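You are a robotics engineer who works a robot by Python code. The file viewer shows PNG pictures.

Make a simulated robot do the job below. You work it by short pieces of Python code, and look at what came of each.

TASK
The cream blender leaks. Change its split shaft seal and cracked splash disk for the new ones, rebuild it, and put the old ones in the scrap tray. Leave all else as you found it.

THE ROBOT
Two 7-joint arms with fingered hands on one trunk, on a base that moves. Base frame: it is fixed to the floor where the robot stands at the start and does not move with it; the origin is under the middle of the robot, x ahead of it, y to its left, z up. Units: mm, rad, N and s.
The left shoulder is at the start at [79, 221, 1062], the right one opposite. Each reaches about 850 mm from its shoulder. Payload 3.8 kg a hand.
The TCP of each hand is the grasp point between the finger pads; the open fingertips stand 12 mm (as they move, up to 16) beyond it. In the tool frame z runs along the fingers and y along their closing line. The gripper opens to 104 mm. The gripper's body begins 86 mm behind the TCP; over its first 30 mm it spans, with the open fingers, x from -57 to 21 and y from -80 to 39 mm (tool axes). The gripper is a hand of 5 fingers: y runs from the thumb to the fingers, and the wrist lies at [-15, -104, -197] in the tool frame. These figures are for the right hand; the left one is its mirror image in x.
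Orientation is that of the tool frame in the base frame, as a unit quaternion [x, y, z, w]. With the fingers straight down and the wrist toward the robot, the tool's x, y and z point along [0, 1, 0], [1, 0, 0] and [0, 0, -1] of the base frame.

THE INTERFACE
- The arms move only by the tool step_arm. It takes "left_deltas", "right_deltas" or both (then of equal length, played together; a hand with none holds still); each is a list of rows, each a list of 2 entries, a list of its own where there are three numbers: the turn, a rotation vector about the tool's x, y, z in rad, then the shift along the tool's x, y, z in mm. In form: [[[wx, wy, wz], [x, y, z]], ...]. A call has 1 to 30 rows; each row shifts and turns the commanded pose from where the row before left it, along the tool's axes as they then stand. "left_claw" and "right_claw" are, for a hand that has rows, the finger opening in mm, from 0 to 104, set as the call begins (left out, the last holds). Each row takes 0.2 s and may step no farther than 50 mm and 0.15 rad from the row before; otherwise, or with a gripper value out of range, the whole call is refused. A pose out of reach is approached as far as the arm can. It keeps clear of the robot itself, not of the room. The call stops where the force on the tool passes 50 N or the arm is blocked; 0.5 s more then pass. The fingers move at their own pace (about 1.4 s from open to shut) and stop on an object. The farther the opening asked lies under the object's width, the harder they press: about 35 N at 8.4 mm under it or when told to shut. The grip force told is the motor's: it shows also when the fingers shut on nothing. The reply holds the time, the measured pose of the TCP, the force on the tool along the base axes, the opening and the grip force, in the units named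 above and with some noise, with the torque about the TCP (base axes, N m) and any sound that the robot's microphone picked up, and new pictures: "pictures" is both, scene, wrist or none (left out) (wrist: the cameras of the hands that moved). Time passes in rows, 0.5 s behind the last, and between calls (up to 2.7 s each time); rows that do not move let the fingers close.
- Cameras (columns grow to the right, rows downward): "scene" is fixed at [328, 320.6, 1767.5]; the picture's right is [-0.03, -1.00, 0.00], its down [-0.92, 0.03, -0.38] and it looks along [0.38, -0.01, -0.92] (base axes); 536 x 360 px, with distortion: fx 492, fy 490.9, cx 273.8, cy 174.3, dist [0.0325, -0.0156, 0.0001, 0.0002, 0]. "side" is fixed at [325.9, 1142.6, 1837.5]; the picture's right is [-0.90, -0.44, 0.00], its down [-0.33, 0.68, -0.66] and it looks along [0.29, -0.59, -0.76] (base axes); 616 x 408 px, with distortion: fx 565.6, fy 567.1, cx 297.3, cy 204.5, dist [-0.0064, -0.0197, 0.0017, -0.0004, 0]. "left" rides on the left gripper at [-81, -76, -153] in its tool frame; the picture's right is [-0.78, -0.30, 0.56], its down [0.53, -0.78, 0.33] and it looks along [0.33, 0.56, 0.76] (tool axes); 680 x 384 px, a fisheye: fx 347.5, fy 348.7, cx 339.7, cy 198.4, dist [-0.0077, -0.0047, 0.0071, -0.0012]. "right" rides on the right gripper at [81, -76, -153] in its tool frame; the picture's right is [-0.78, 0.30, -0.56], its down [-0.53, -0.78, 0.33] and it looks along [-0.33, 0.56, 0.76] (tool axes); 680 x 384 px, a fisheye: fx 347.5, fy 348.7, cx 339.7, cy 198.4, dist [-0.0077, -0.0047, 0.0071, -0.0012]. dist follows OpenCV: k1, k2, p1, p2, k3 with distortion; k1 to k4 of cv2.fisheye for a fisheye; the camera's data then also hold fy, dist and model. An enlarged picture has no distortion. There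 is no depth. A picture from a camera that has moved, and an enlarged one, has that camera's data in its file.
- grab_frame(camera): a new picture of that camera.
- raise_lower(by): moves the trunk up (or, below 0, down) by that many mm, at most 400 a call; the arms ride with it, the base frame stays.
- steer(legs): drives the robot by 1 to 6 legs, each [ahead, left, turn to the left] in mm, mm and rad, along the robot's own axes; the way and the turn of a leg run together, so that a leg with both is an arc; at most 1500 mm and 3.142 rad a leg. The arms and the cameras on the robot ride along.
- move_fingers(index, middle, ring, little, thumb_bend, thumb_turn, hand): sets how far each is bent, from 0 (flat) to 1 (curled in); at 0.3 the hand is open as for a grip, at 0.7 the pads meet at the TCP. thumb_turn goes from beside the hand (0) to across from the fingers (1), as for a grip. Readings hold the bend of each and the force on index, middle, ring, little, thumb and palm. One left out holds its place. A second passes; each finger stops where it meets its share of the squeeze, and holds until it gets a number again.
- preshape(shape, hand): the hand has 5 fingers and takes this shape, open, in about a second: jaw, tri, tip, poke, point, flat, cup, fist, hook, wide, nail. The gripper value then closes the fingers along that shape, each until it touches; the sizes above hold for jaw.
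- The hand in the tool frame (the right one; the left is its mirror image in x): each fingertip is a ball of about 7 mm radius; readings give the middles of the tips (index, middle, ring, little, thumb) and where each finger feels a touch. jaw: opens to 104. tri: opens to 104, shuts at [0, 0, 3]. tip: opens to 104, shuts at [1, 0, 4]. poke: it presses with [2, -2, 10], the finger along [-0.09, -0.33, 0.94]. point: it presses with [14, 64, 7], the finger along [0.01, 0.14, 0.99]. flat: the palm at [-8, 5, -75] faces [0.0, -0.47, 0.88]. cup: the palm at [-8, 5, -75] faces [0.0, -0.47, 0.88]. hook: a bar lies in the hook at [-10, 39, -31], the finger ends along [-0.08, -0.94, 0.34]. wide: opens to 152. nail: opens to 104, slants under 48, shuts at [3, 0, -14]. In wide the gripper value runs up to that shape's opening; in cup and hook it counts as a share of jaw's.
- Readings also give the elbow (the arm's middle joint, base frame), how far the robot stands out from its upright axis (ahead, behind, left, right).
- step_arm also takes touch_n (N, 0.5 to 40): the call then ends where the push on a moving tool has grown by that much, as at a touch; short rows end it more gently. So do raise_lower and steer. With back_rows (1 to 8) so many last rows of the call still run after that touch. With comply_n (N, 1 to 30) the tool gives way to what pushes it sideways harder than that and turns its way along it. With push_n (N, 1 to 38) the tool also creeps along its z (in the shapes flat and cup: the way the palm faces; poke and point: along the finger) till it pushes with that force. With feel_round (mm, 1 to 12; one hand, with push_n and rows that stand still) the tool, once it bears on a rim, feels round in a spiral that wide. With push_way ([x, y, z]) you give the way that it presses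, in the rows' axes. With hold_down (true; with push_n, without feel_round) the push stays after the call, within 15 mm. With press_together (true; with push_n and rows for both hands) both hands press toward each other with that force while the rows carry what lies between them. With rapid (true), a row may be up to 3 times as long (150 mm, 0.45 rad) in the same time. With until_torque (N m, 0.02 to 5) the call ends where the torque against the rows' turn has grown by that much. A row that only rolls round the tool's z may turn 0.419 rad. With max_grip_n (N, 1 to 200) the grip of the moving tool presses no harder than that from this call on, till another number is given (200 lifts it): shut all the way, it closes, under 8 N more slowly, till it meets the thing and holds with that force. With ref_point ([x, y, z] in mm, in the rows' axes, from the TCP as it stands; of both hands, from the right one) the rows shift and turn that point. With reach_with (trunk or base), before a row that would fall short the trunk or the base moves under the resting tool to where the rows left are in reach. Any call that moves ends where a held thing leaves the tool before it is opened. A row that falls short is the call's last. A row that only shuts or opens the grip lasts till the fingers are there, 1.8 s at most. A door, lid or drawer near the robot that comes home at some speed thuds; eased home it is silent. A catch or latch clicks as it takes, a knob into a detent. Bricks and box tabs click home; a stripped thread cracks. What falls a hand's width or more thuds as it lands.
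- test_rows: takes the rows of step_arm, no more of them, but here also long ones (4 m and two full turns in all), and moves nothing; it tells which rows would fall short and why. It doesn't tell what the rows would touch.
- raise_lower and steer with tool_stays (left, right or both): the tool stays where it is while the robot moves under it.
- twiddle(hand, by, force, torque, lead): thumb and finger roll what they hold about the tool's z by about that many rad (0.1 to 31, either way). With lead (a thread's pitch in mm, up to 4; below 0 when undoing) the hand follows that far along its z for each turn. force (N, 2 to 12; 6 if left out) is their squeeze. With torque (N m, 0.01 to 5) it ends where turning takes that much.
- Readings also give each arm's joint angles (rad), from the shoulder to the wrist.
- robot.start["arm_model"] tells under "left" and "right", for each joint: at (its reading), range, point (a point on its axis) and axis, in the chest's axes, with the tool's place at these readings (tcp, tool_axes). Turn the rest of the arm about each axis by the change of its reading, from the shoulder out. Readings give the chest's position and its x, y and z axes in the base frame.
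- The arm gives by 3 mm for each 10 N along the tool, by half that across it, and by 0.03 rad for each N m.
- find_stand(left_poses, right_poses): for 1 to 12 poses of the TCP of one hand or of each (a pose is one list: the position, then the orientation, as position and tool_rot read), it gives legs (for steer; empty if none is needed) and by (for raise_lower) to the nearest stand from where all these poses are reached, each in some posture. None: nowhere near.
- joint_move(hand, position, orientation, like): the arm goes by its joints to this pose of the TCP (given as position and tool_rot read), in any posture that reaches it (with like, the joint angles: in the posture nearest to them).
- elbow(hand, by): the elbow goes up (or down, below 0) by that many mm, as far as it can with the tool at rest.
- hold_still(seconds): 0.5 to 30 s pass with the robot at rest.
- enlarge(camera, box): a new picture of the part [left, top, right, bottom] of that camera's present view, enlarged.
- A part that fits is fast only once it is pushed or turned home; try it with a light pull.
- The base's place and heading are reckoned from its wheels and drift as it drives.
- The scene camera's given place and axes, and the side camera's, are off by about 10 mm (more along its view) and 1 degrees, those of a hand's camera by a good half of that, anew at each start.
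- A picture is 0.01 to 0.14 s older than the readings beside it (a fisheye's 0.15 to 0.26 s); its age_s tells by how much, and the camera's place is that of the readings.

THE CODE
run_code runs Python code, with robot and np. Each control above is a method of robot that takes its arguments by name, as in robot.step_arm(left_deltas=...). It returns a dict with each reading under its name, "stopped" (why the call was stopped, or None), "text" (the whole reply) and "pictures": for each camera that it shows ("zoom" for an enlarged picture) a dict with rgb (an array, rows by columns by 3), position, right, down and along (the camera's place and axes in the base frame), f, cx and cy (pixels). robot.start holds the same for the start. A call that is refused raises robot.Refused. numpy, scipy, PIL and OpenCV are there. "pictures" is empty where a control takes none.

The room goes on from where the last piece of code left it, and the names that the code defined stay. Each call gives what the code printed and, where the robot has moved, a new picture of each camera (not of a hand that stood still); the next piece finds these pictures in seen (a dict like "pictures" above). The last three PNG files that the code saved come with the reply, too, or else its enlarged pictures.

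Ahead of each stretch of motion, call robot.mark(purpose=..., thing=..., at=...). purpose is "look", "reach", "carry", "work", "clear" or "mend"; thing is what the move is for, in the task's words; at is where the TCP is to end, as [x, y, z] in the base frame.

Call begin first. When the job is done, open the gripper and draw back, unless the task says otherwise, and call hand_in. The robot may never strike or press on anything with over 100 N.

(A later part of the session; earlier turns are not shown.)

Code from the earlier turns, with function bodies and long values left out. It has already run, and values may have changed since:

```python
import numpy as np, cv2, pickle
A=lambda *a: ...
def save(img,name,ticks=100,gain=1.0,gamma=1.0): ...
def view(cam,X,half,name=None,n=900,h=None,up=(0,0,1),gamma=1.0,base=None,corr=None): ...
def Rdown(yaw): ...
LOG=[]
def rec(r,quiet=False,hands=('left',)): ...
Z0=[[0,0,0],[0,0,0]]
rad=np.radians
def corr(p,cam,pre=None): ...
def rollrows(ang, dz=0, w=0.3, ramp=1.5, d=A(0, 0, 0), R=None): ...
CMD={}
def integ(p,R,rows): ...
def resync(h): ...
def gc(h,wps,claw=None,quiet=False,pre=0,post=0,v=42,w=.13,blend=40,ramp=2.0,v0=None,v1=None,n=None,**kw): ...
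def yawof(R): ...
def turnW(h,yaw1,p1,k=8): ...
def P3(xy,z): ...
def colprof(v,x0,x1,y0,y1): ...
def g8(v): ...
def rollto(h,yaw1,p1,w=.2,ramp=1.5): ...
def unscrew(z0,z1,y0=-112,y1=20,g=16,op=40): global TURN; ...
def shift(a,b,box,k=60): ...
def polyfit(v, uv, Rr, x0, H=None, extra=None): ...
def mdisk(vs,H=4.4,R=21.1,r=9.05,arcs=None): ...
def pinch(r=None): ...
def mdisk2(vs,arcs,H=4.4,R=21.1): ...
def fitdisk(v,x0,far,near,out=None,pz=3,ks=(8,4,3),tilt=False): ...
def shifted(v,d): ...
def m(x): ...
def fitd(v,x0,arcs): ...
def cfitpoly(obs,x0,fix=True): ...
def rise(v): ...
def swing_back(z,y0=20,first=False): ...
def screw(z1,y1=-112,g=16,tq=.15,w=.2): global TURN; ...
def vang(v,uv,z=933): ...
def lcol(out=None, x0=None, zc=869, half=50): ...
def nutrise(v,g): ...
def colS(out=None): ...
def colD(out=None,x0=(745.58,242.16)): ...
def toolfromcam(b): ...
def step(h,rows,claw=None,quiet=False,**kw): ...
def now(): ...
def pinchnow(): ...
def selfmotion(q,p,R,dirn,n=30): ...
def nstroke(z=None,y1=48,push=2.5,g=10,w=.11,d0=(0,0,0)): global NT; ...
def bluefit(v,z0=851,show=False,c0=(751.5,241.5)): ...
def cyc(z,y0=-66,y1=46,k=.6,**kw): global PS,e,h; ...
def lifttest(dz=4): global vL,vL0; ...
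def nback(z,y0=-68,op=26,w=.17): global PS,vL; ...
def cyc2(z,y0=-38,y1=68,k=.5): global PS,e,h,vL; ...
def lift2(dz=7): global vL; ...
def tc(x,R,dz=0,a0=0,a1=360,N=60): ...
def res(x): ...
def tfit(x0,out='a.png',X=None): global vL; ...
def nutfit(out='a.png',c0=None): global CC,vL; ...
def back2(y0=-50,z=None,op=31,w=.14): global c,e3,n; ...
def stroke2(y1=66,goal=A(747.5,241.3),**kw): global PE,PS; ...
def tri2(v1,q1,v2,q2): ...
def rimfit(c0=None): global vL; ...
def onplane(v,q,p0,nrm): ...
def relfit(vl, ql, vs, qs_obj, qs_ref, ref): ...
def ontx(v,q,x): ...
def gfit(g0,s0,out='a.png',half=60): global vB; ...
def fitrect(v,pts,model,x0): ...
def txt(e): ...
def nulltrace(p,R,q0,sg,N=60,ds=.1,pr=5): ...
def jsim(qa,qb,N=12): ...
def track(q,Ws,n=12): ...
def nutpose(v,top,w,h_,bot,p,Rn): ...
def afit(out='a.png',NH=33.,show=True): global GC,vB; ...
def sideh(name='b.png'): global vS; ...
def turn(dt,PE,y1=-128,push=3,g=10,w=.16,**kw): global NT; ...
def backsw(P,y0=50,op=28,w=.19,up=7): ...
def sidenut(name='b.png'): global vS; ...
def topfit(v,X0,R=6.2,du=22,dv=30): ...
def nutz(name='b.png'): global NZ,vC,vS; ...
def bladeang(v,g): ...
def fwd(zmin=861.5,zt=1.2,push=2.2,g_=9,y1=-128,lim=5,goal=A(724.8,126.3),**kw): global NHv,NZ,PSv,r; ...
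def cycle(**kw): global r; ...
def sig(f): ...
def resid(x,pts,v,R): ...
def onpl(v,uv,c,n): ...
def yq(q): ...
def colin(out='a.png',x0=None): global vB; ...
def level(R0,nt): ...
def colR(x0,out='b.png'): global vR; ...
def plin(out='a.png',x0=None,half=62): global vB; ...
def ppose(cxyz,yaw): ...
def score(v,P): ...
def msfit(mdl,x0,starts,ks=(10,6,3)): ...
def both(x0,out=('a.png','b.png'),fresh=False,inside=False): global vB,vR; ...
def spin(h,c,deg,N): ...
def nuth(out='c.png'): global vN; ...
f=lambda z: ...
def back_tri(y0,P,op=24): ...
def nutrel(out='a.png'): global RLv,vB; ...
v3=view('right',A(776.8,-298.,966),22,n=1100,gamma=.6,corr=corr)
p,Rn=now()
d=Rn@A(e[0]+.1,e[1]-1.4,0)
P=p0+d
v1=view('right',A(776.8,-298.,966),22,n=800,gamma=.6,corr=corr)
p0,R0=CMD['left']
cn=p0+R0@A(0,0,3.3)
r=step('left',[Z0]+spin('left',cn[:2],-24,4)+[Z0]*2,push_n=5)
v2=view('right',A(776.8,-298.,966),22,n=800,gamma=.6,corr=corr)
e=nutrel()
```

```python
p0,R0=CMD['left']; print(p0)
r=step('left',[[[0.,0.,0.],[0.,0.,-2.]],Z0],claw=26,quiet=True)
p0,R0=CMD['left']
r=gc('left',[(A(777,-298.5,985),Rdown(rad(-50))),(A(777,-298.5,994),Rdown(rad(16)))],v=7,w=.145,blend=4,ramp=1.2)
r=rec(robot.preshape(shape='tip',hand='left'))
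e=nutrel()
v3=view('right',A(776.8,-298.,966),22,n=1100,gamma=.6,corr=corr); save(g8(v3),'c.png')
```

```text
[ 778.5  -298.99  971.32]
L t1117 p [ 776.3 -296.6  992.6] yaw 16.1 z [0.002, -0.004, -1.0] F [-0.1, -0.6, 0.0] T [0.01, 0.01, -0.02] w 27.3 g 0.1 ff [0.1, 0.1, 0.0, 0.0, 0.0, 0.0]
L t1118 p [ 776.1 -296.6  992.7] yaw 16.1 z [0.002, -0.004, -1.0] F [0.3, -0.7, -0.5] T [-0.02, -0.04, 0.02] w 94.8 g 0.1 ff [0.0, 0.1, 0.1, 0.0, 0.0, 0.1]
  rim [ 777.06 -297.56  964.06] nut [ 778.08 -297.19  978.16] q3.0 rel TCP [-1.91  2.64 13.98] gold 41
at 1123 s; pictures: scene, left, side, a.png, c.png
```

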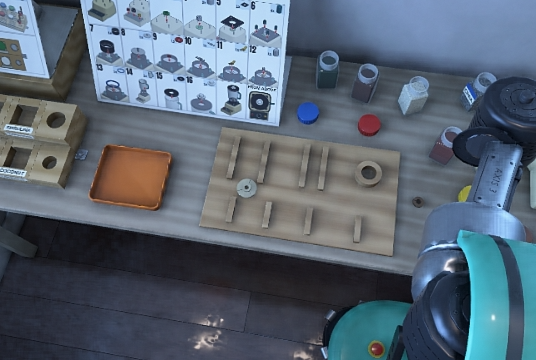

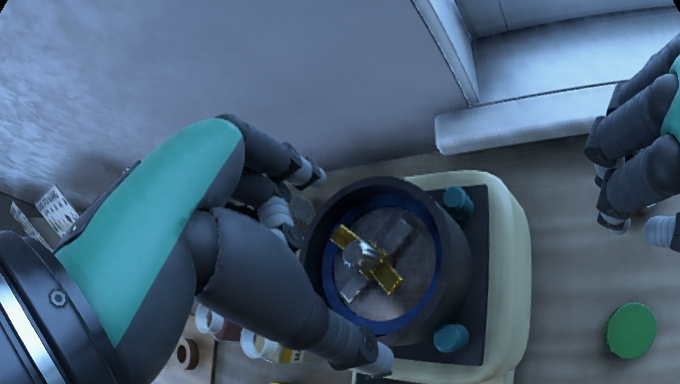

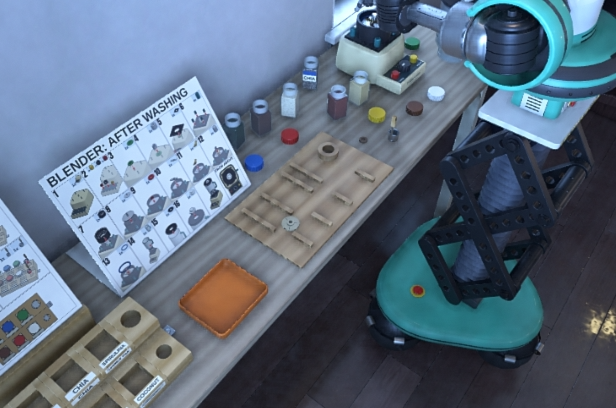

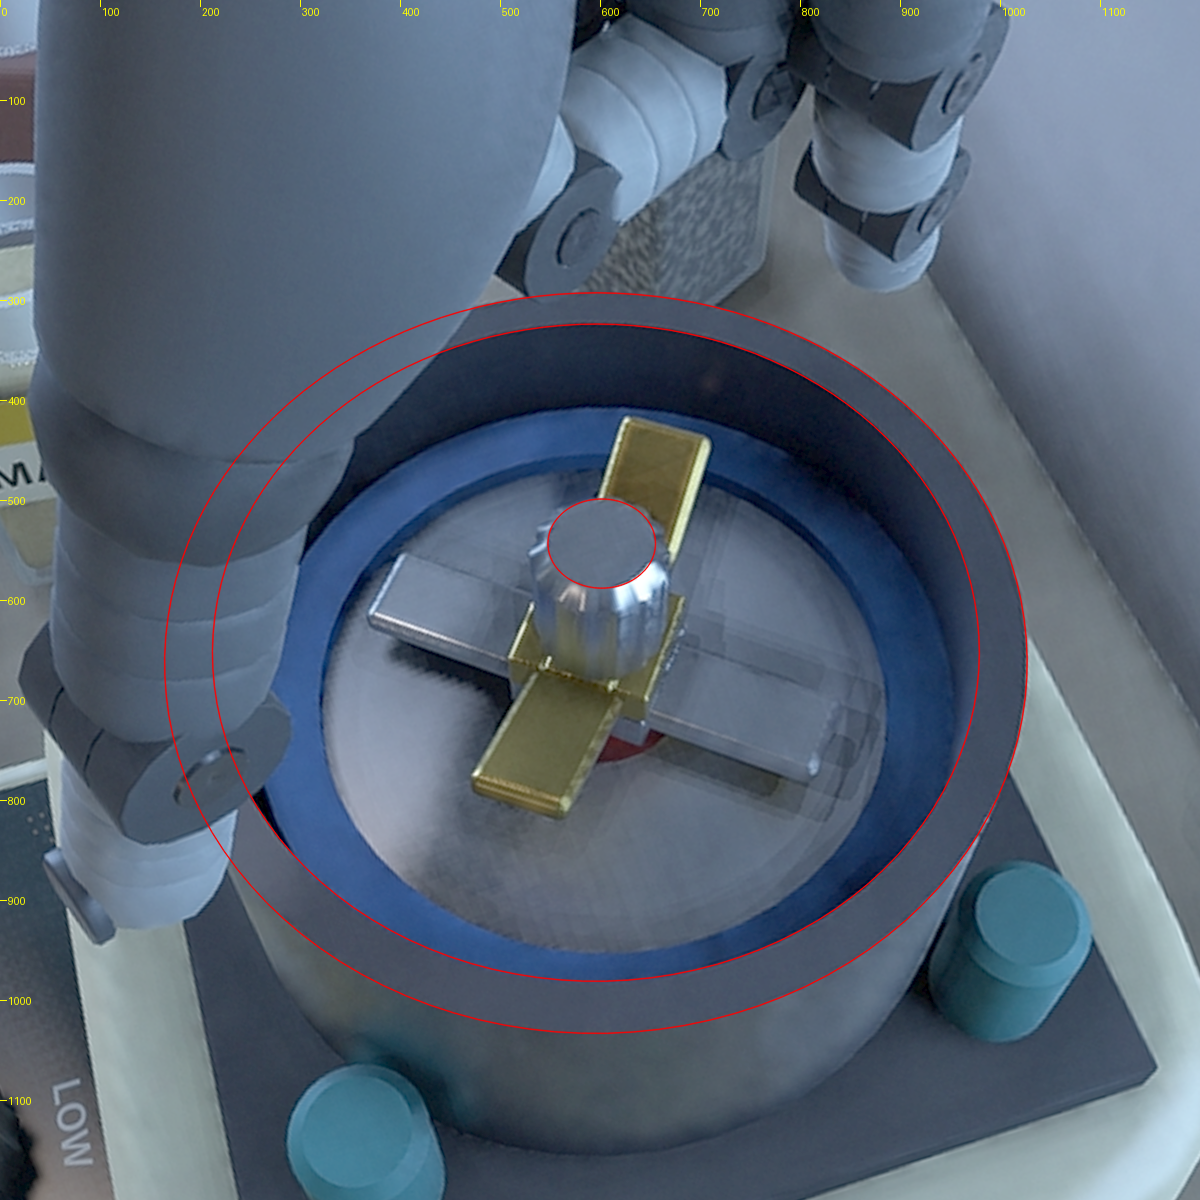

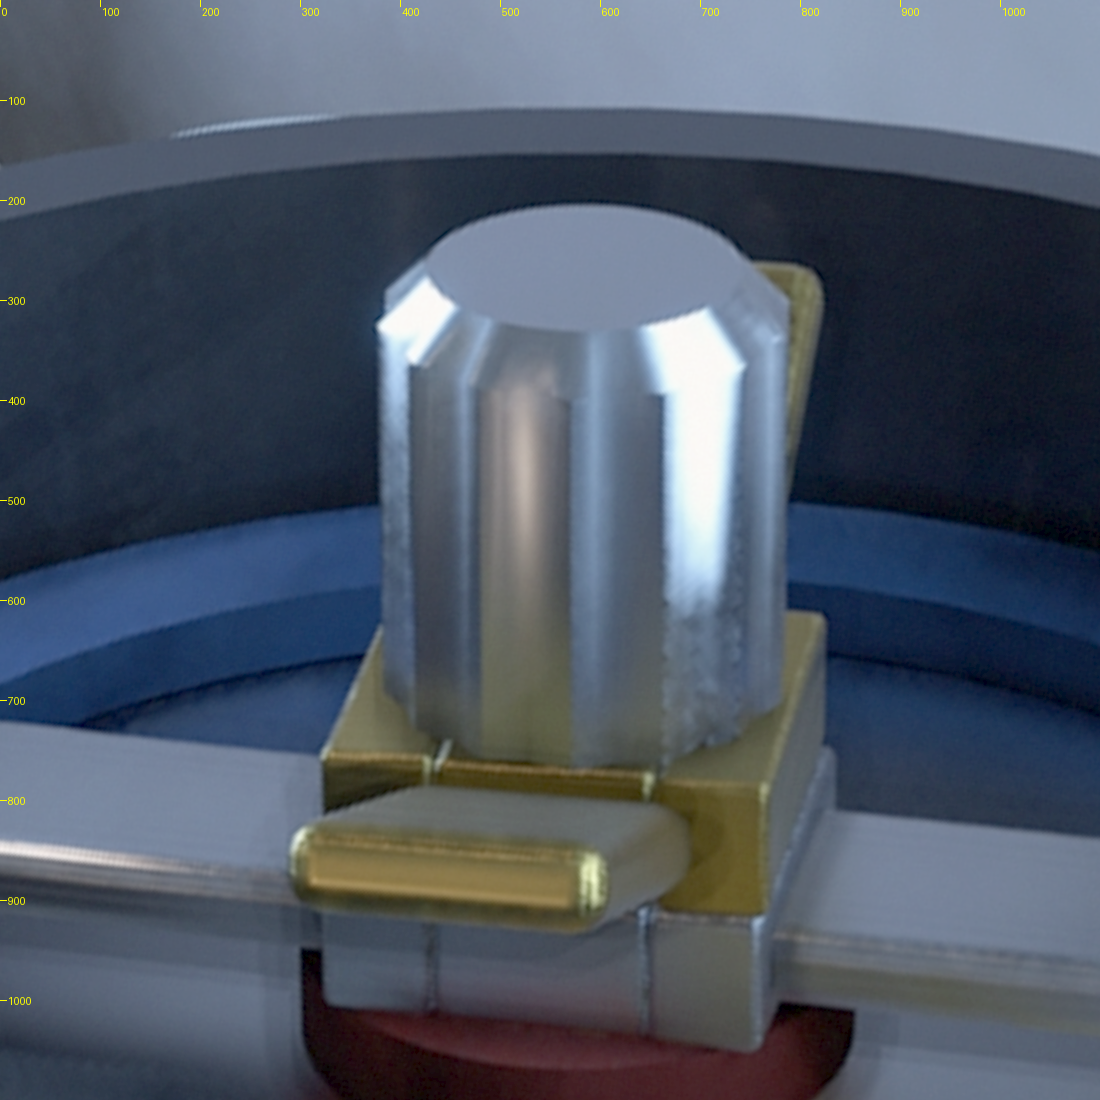

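```python
p,Rn=now(); p0,R0=CMD['left']; d=Rn@A(e[0]+1.8,e[1]-1.3,0); P=p0+d
r=gc('left',[(P+A(0,0,-6),Rdown(rad(4))),(P+A(0,0,-e[2]-2.8),Rdown(rad(-6)))],claw=25,v=4,w=.1,blend=2,ramp=1.2,pre=2,post=1); print(r['left_fingertips'],r.get('left_touch'))
e=nutrel()
for i in (340,342,344): print(LOG[i]['left_fingertips'][0],LOG[i]['left_fingertips'][4],LOG[i].get('left_touch'),LOG[i]['left_torque'])
```

```text
L t1129 p [ 776.7 -296.   975.3] yaw -5.9 z [-0.001, 0.004, -1.0] F [-0.1, -0.4, 0.3] T [0.0, 0.0, 0.01] w 26.1 g 0.0 ff [0.1, 0.0, 0.0, 0.0, 0.0, 0.0]
[[-0.5, 19.0, 4.1], [9.7, -3.1, -46.7], [24.7, -7.2, -55.4], [37.0, -8.5, -61.4], [0.6, -19.8, 2.9]] None
  rim [ 777.45 -300.23  964.2 ] nut [ 778.49 -299.69  978.3 ] q3.8 rel TCP [-1.85  2.24 -2.37] gold 37
[-0.7, 12.1, 4.0] [-0.2, -12.3, 1.8] [[-0.6, 8.1, 2.4], None, None, None, [-0.5, -7.6, 2.3]] [-0.05, -0.01, 0.0]
[-0.8, 10.9, 4.6] [-0.4, -13.3, 1.7] [[-1.2, 7.4, 2.8], None, None, None, [0.8, -8.8, 1.0]] [0.0, 0.03, 0.01]
[-2.1, 12.0, 3.8] [-1.1, -12.1, 3.8] [[-3.4, 8.1, 4.4], None, None, None, [-0.6, -7.7, 2.1]] [-0.05, -0.03, 0.04]
at 1129 s; pictures: scene, left, side, a.png
```

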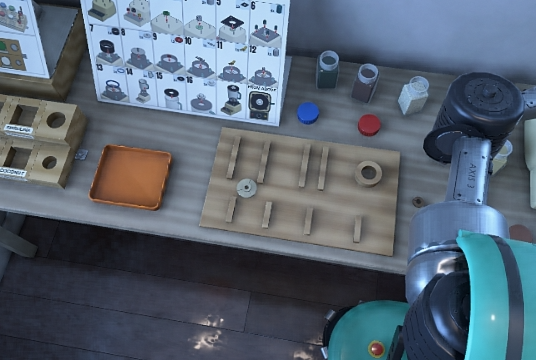

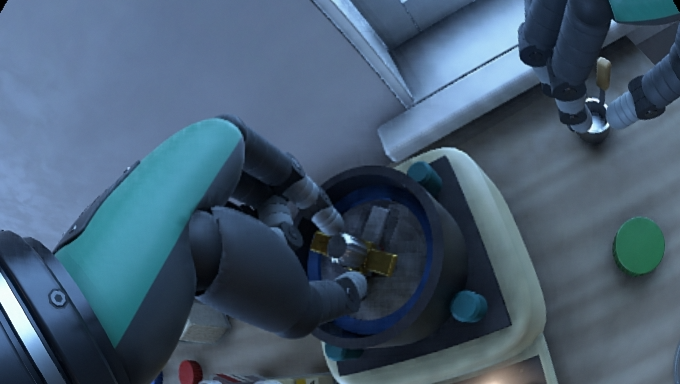

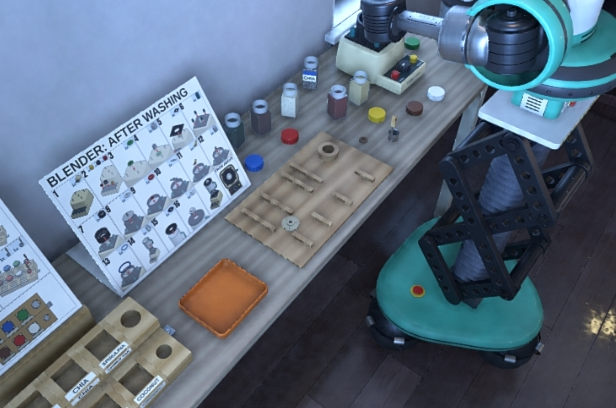

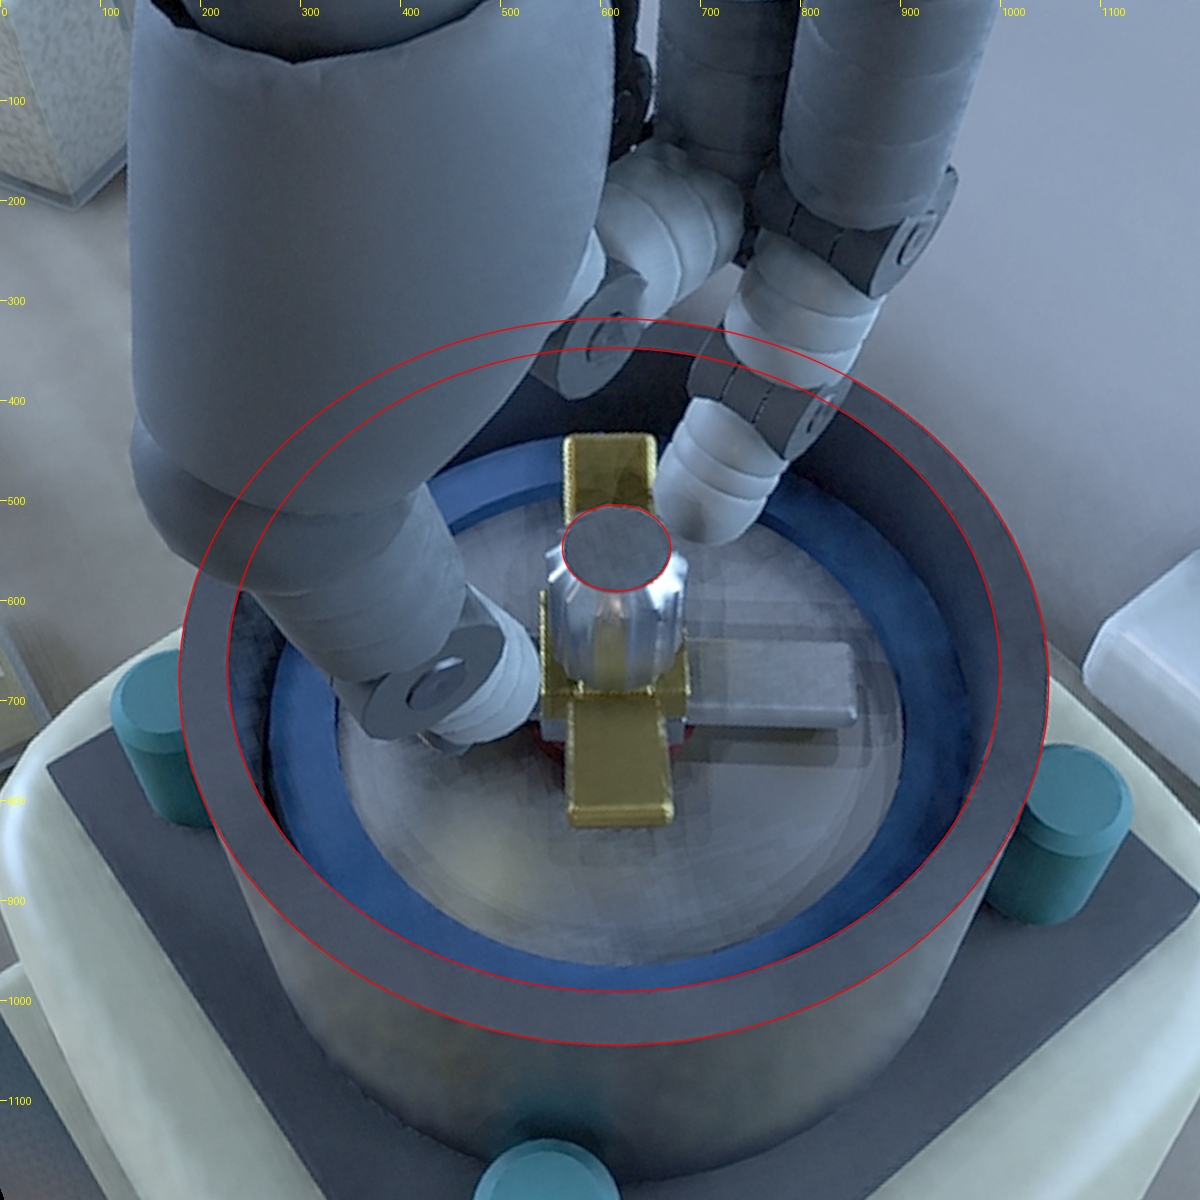

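```python
r=step('left',[[[0.,0.,0.],[-1.9,.8,.6]],Z0],claw=18.5); print(r['left_fingertips'],r.get('left_touch'))
e=nutrel()
```

```text
L t1130 p [ 777.5 -297.5  974.4] yaw -5.8 z [-0.001, 0.001, -1.0] F [0.4, 0.0, 0.5] T [-0.01, -0.02, 0.01] w 20.9 g 13.4 ff [1.7, 0.0, 0.0, 0.0, 1.8, 0.0]
[[-1.5, 13.9, 2.8], [8.6, -3.7, -49.3], [25.2, -6.4, -56.0], [37.7, -7.5, -61.6], [-0.8, -14.4, 2.0]] [[-0.8, 7.9, 1.5], None, None, None, [-0.7, -7.8, 1.2]]
  rim [ 777.93 -298.76  964.16] nut [ 778.86 -298.3   978.26] q3.6 rel TCP [-0.22  1.3  -4.02] gold 38
at 1130 s; pictures: scene, left, side, a.png
```

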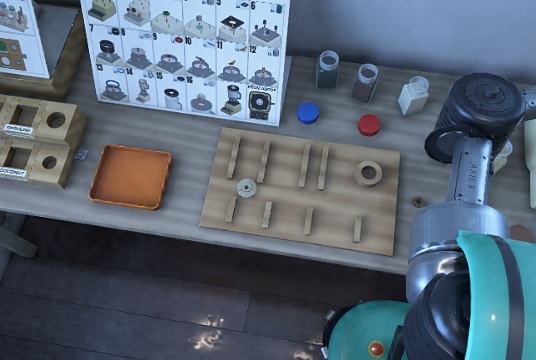

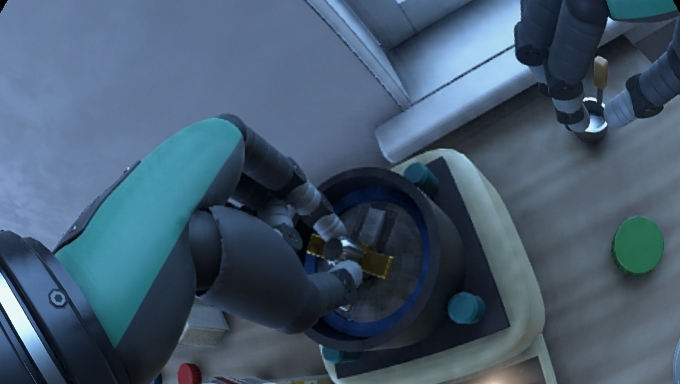

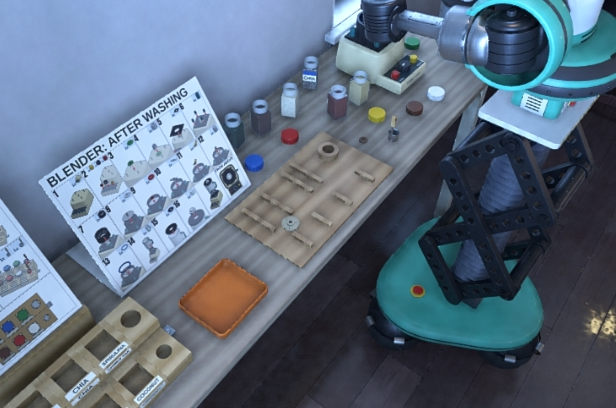

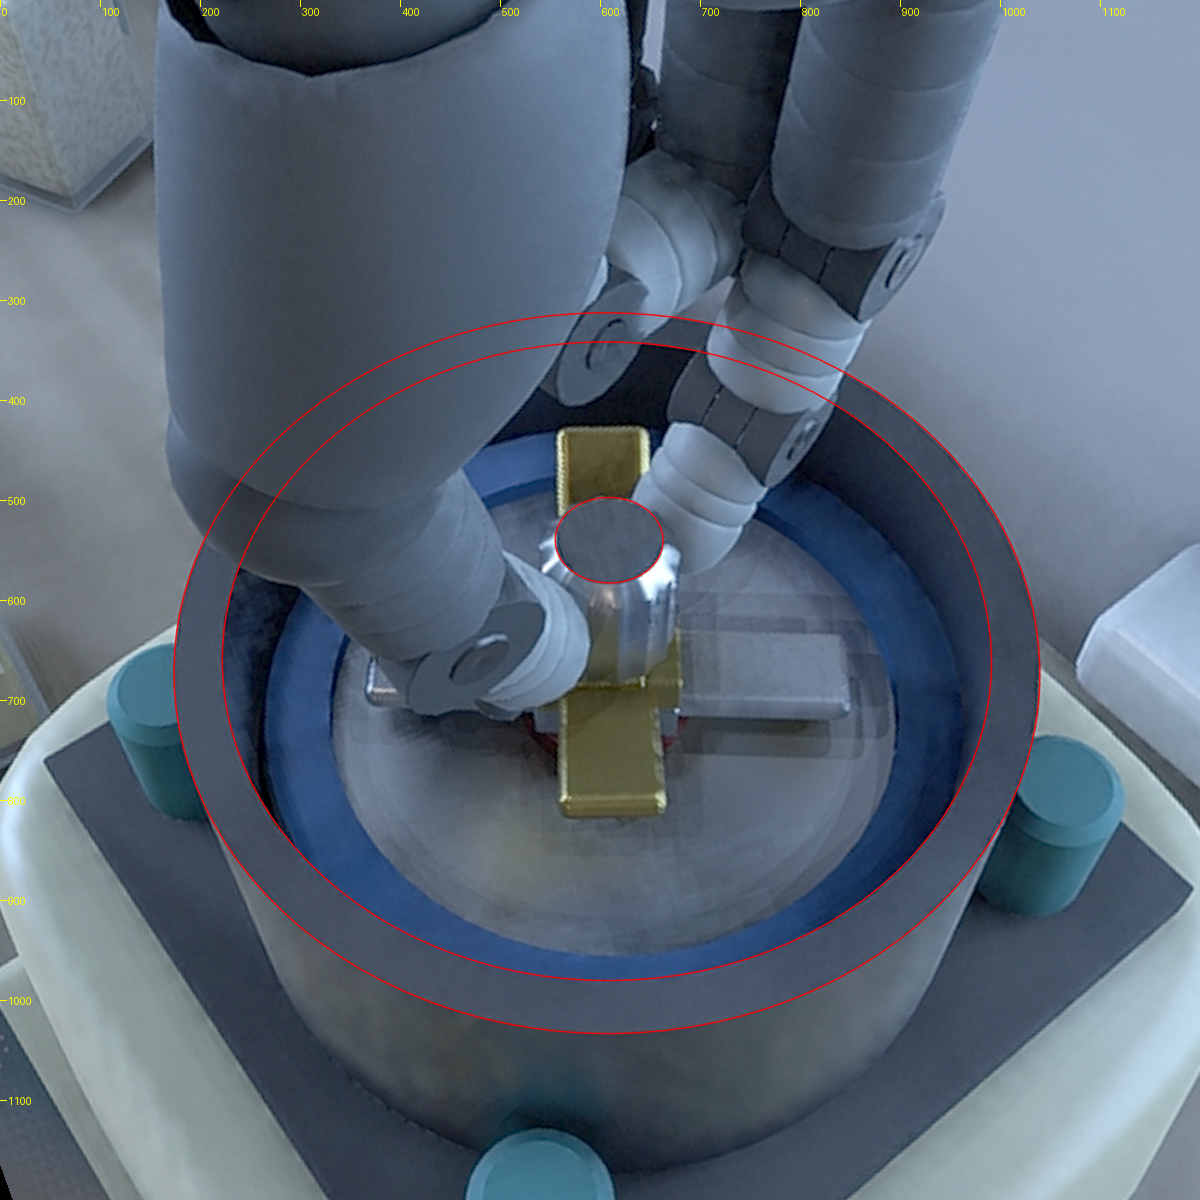

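```python
def nv(): return g8(view('right',A(777.5,-298.,966),17,n=660,gamma=.6,corr=corr))
ims=[nv()]
for k,(a,N) in enumerate(((-18,3),(-16,3))):
    p0,R0=CMD['left']
    r=step('left',([Z0] if k==0 else [])+spin('left',p0[:2],a,N)+[Z0]*2,claw=0,max_grip_n=14,push_n=5); print(A(r['left_fingertips'])[[0,4]].tolist(),r.get('left_touch'))
    ims.append(nv())
    t=A(r['left_fingertips'])
    if r['stopped'] or abs(t[0,0])>4 or abs(t[4,0])>4: break
save(np.hstack(ims),'c.png')
e=nutrel()
```

```text
L t1132 p [ 778.9 -297.9  972.7] yaw -23.8 z [0.009, -0.003, -1.0] F [1.3, 1.2, 5.7] T [0.0, -0.01, 0.06] w 15.5 g 13.7 ff [11.0, 0.0, 0.1, 0.0, 11.1, 0.1]
[[-2.3, 11.2, 2.9], [-0.3, -12.1, 1.4]] [[-1.1, 6.8, 2.6], None, None, None, [-0.9, -7.6, 0.7]]
L t1133 p [ 779.  -298.   972.6] yaw -39.7 z [0.004, -0.003, -1.0] F [-0.2, 1.2, 6.0] T [0.0, -0.01, 0.04] w 15.0 g 14.3 ff [11.2, 0.1, 0.1, 0.0, 11.4, 0.1]
[[-2.3, 11.2, 2.9], [-2.1, -11.7, 0.9]] [[-1.4, 7.9, 3.3], None, None, None, [-1.3, -7.5, 1.5]]
  rim [ 777.21 -299.24  965.1 ] nut [ 777.68 -299.54  979.2 ] q3.7 rel TCP [-1.    1.67 -5.49] gold 37
at 1133 s; pictures: scene, left, side, c.png, a.png
```

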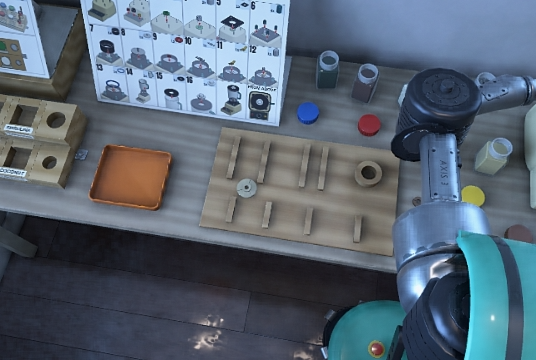

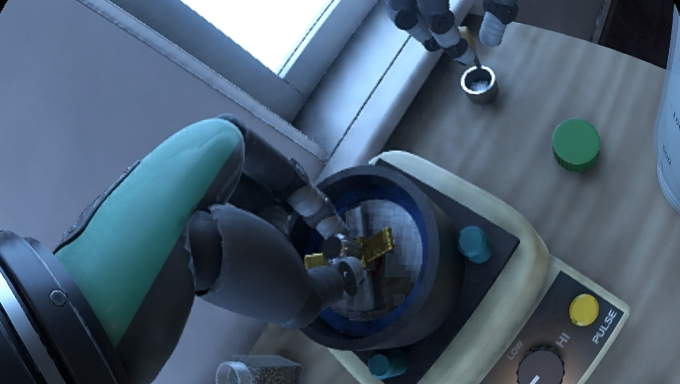

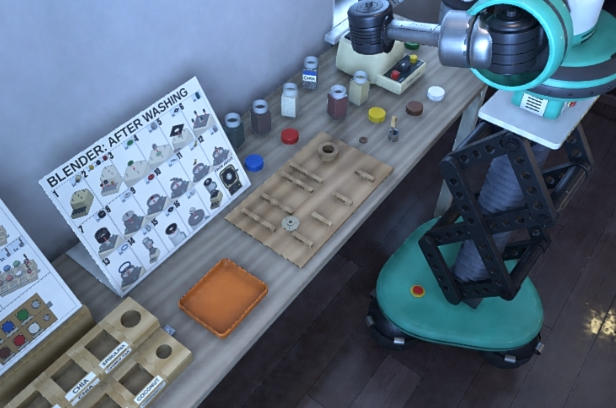

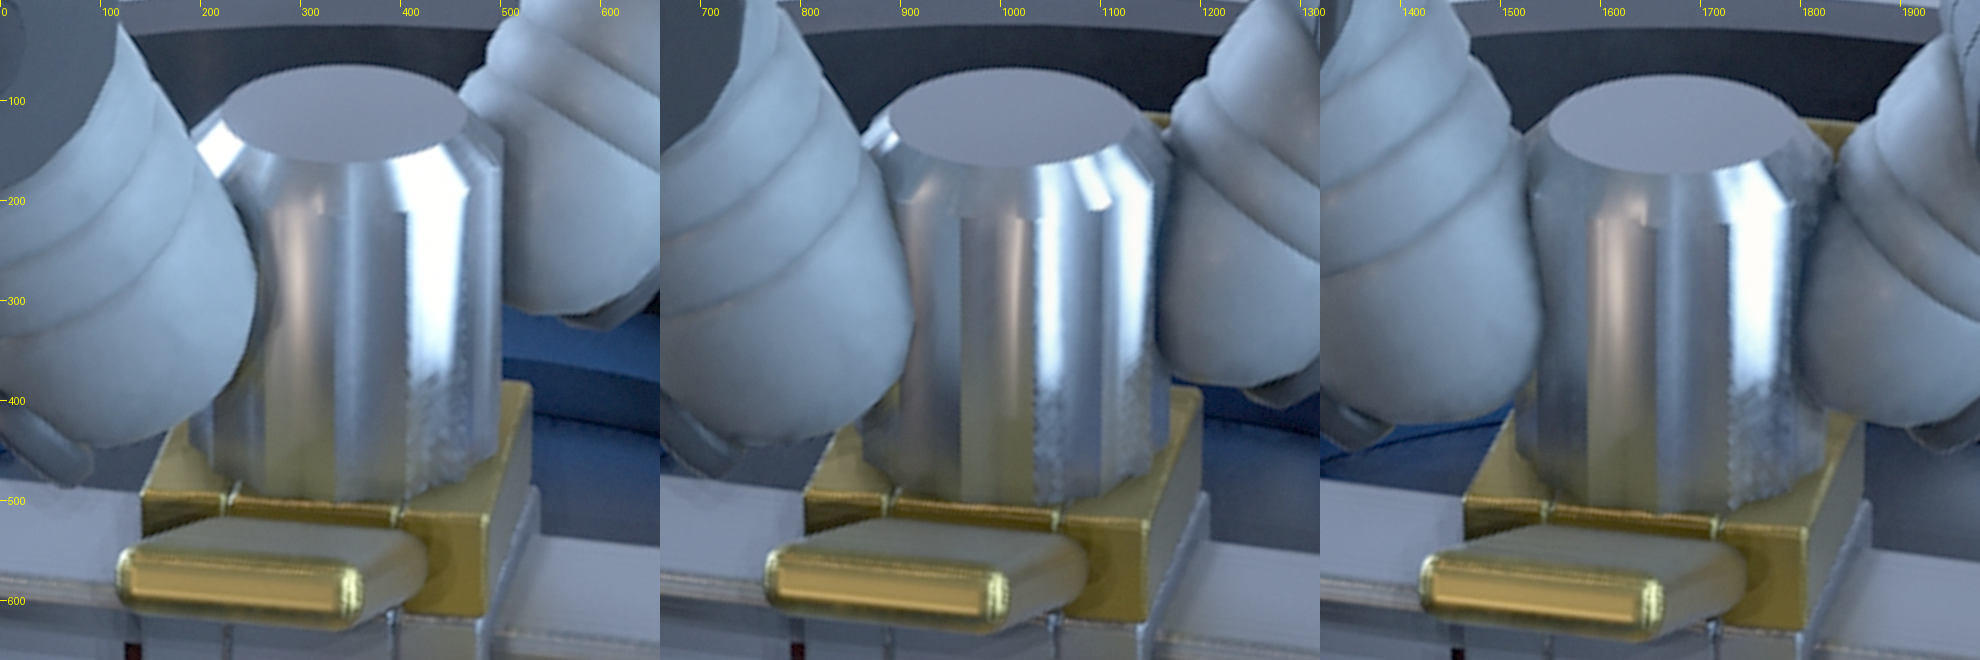

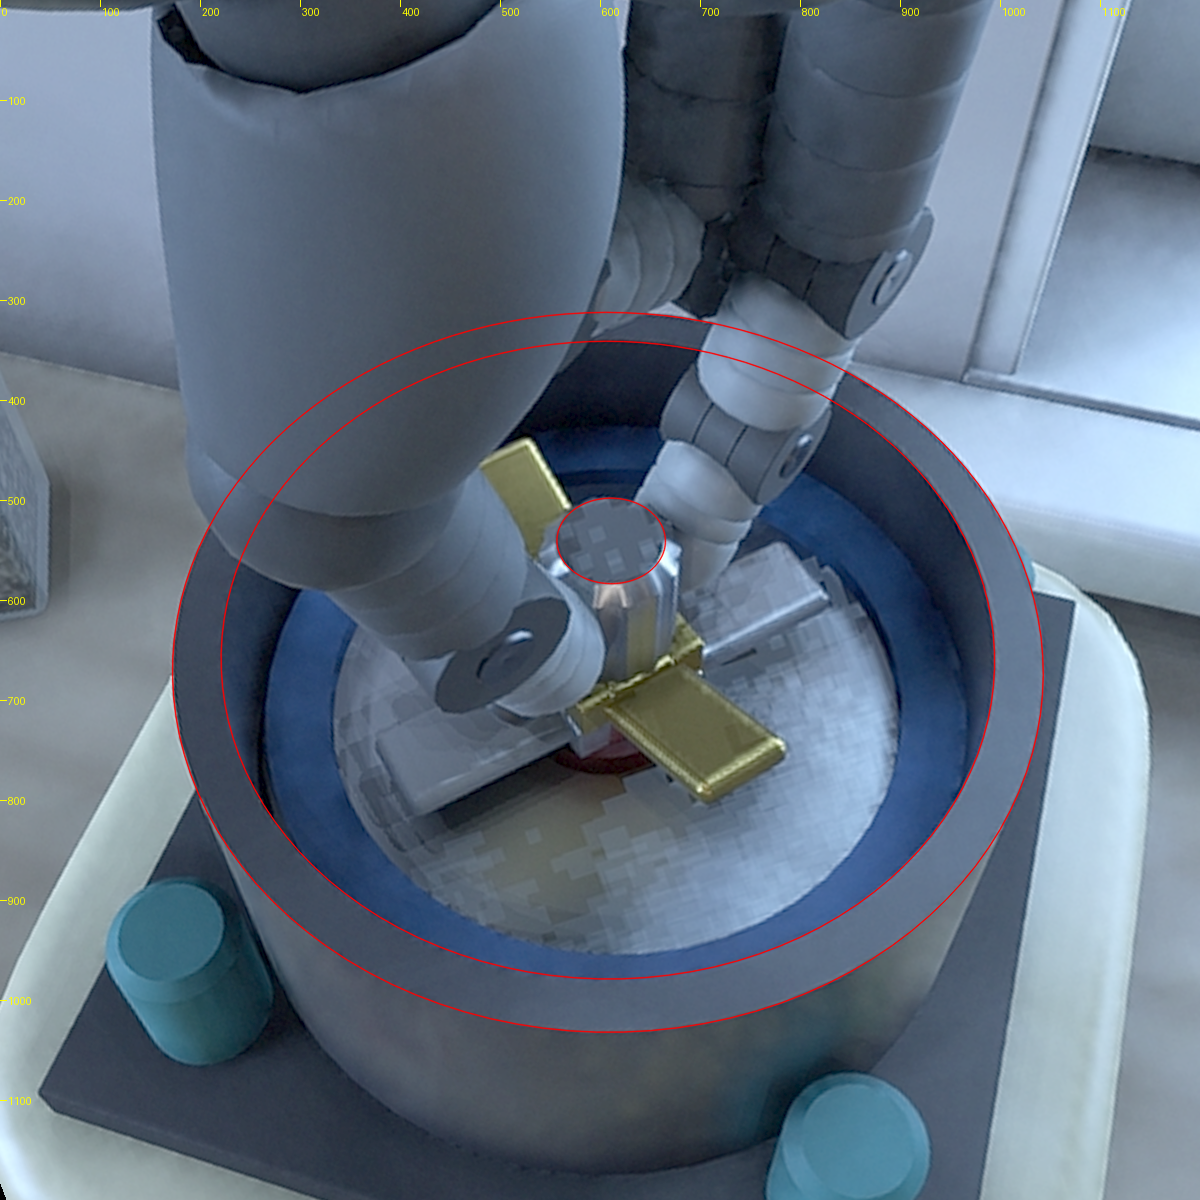

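```python
ims=[]
for k,(a,N) in enumerate(((-21,4),(-21,4),(-21,4))):
    p0,R0=CMD['left']
    r=step('left',spin('left',p0[:2],a,N)+[Z0]*2,push_n=5); print(A(r['left_fingertips'])[[0,4]].tolist(),r.get('left_touch'))
    ims.append(nv())
    t=A(r['left_fingertips'])
    if r['stopped'] or abs(t[0,0]-t[4,0])>3.5 or abs(t[0,0]+t[4,0])>7 or np.hypot(*r['left_wrist_force'][:2])>3: break
save(np.hstack(ims),'c.png')
e=nutrel()
```

```text
L t1134 p [ 777.  -299.3  972.9] yaw -60.8 z [0.002, -0.008, -1.0] F [1.2, 0.7, 4.1] T [0.0, -0.04, 0.0] w 14.9 g 13.8 ff [11.3, 0.0, 0.0, 0.0, 11.5, 0.0]
[[-2.3, 11.2, 2.9], [-2.1, -11.7, 0.9]] [[-1.5, 7.2, 3.5], None, None, None, [-1.5, -7.2, 1.2]]
L t1136 p [ 777.1 -299.5  972.4] yaw -81.4 z [0.004, -0.004, -1.0] F [1.4, -0.2, 4.3] T [-0.07, 0.0, 0.05] w 15.5 g 14.1 ff [12.8, 0.0, 0.0, 0.1, 11.8, 0.1]
[[-0.7, 12.7, 2.9], [-3.0, -12.4, 2.3]] [[-1.5, 7.4, 3.0], None, None, None, [-2.5, -7.0, 1.0]]
L t1138 p [ 777.  -298.6  973.5] yaw -102.5 z [0.004, -0.004, -1.0] F [-0.6, -0.6, 4.9] T [-0.03, 0.04, 0.11] w 16.6 g 14.5 ff [13.6, 0.1, 0.1, 0.1, 13.1, 0.1]
[[-0.7, 12.7, 2.9], [-2.3, -11.4, 2.0]] [[-1.3, 8.0, 2.6], None, None, None, [-0.3, -7.8, 2.2]]
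  rim [ 776.46 -299.3   963.98] nut [ 775.47 -299.25  978.08] q3.8 rel TCP [-1.28  1.31 -6.37] gold 31
at 1138 s; pictures: scene, left, side, c.png, a.png
```

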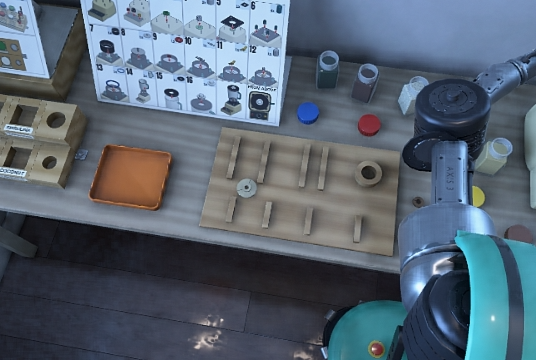

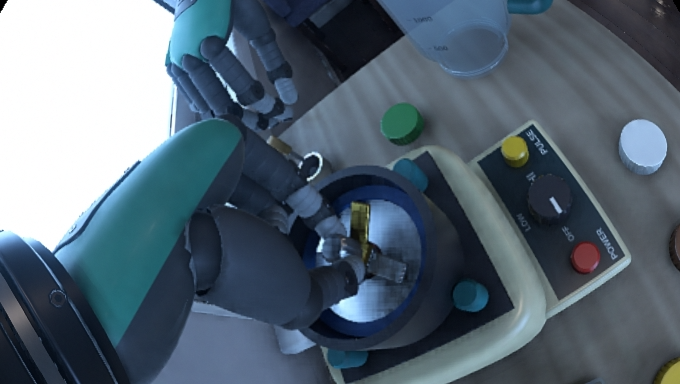

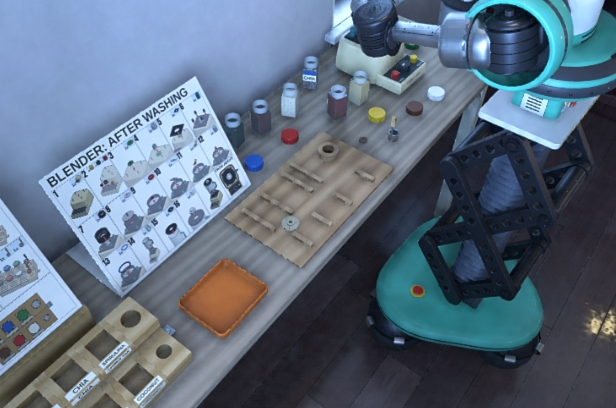

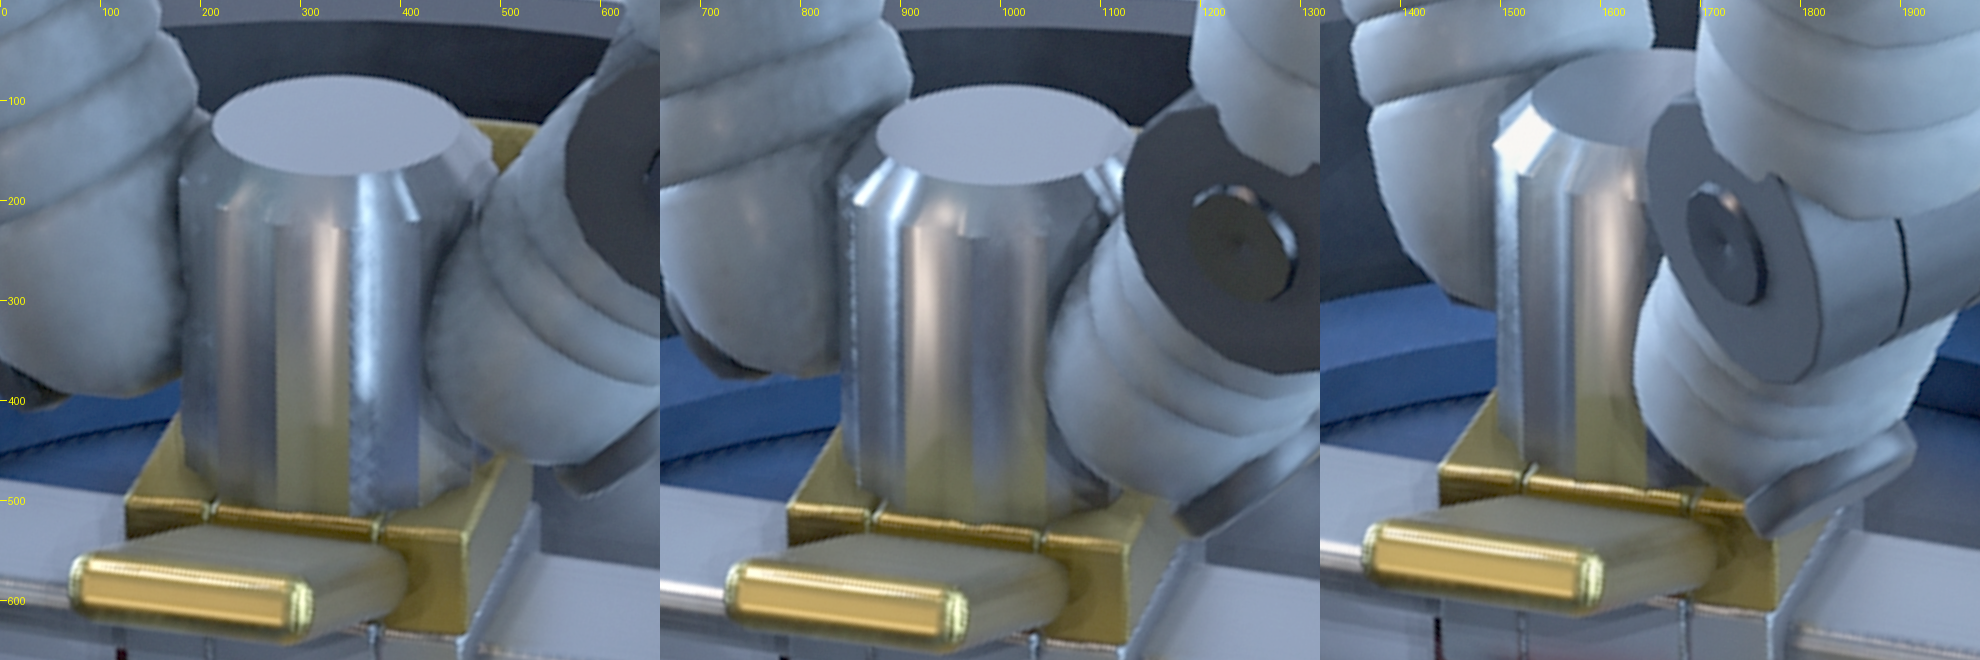

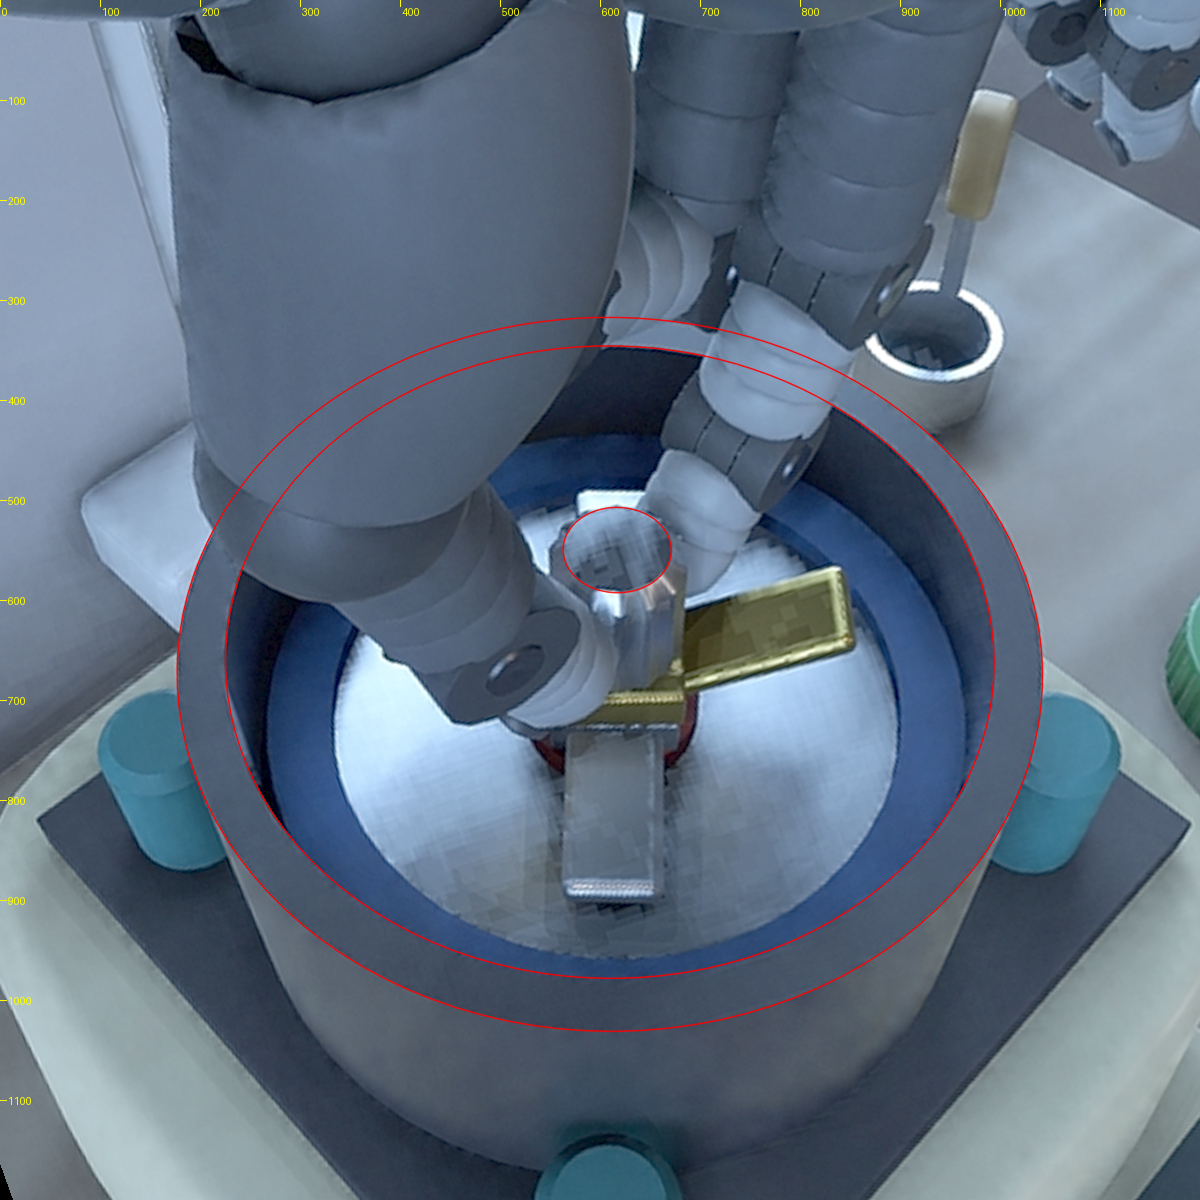

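```python
T=[]
for k in range(2):
    r=rec(robot.hold_still(seconds=0.5)); print(A(r['left_fingertips'])[[0,4]].tolist())
print(r['text'])
```

```text
L t1138 p [ 777.  -298.7  973.4] yaw -102.5 z [0.004, -0.004, -1.0] F [0.7, -0.8, 6.1] T [-0.03, -0.02, 0.11] w 16.8 g 13.8 ff [13.5, 0.0, 0.1, 0.1, 13.3, 0.0]
[[-0.7, 12.7, 2.9], [-2.3, -11.4, 2.0]]
L t1138 p [ 777.  -298.7  973.4] yaw -102.5 z [0.004, -0.004, -1.0] F [0.4, 0.0, 5.6] T [0.01, 0.02, 0.1] w 16.8 g 14.1 ff [13.5, 0.1, 0.0, 0.0, 13.2, 0.0]
[[-0.7, 12.7, 2.9], [-2.3, -11.4, 2.0]]
time_s: 1138.5
left_position: [777.0, -298.7, 973.4]
left_tool_rot: [0.994, -0.109, 0.002, 0.002]
left_wrist_force: [0.4, 0.0, 5.6]
left_mean force: [-0.11, -0.79, 5.29]
left_torque: [0.01, 0.02, 0.1]
left_gripper_width: 16.8
left_gripper_force: 14.1
left_shape: tip
left_bend: [0.67, 1.0, 1.0, 1.0, 0.64, 1.0]
left_finger forces: [13.5, 0.1, 0.0, 0.0, 13.2, 0.0]
left_fingertips: [[-0.7, 12.7, 2.9], [9.0, -2.7, -58.5], [24.2, -5.5, -65.4], [37.4, -5.5, -70.2], [-2.3, -11.4, 2.0]]
left_touch: [[-2.2, 8.0, 3.3], -, -, -, [-1.0, -7.9, 1.7]]
left_joint angles: [1.309, 0.115, -1.337, 1.035, 1.642, -1.082, -0.773]
left_elbow: [645.7, 84.6, 1177.2]
right_position: [755.9, -454.7, 956.2]
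right_tool_rot: [0.339, 0.931, 0.125, 0.046]
right_wrist_force: [0.1, 0.6, 0.6]
right_mean force: [0.52, 0.23, 0.1]
right_torque: [-0.02, -0.02, 0.02]
right_gripper_width: 9.7
right_gripper_force: 0.0
right_shape: wide
right_bend: [0.67, 0.66, 0.66, 0.66, 0.66, 1.0]
right_finger forces: [0.0, 0.0, 0.0, 0.0, 0.0, 0.1]
right_fingertips: [[6.1, 12.3, 4.6], [-11.4, 11.9, 3.7], [-26.5, 12.8, 1.8], [-42.3, 13.8, -11.9], [-0.7, -13.0, 3.3]]
right_joint angles: [-1.061, 2.429, 0.244, 1.353, -2.585, -0.789, -2.08]
right_elbow: [431.7, -513.5, 1333.0]
trunk travel left (down, up): [-331.0, 126.0]
robot x, y, heading: [295.0, -58.5, -0.24]
stands out: [601.0, 351.0, 331.0, 473.0]
chest position: [282.0, -59.1, 1260.1]
chest axes: [[0.9695, -0.2412, -0.0427], [0.2415, 0.9704, 0.0001], [0.0414, -0.0104, 0.9991]]
at 1139 s; pictures: scene, side
```

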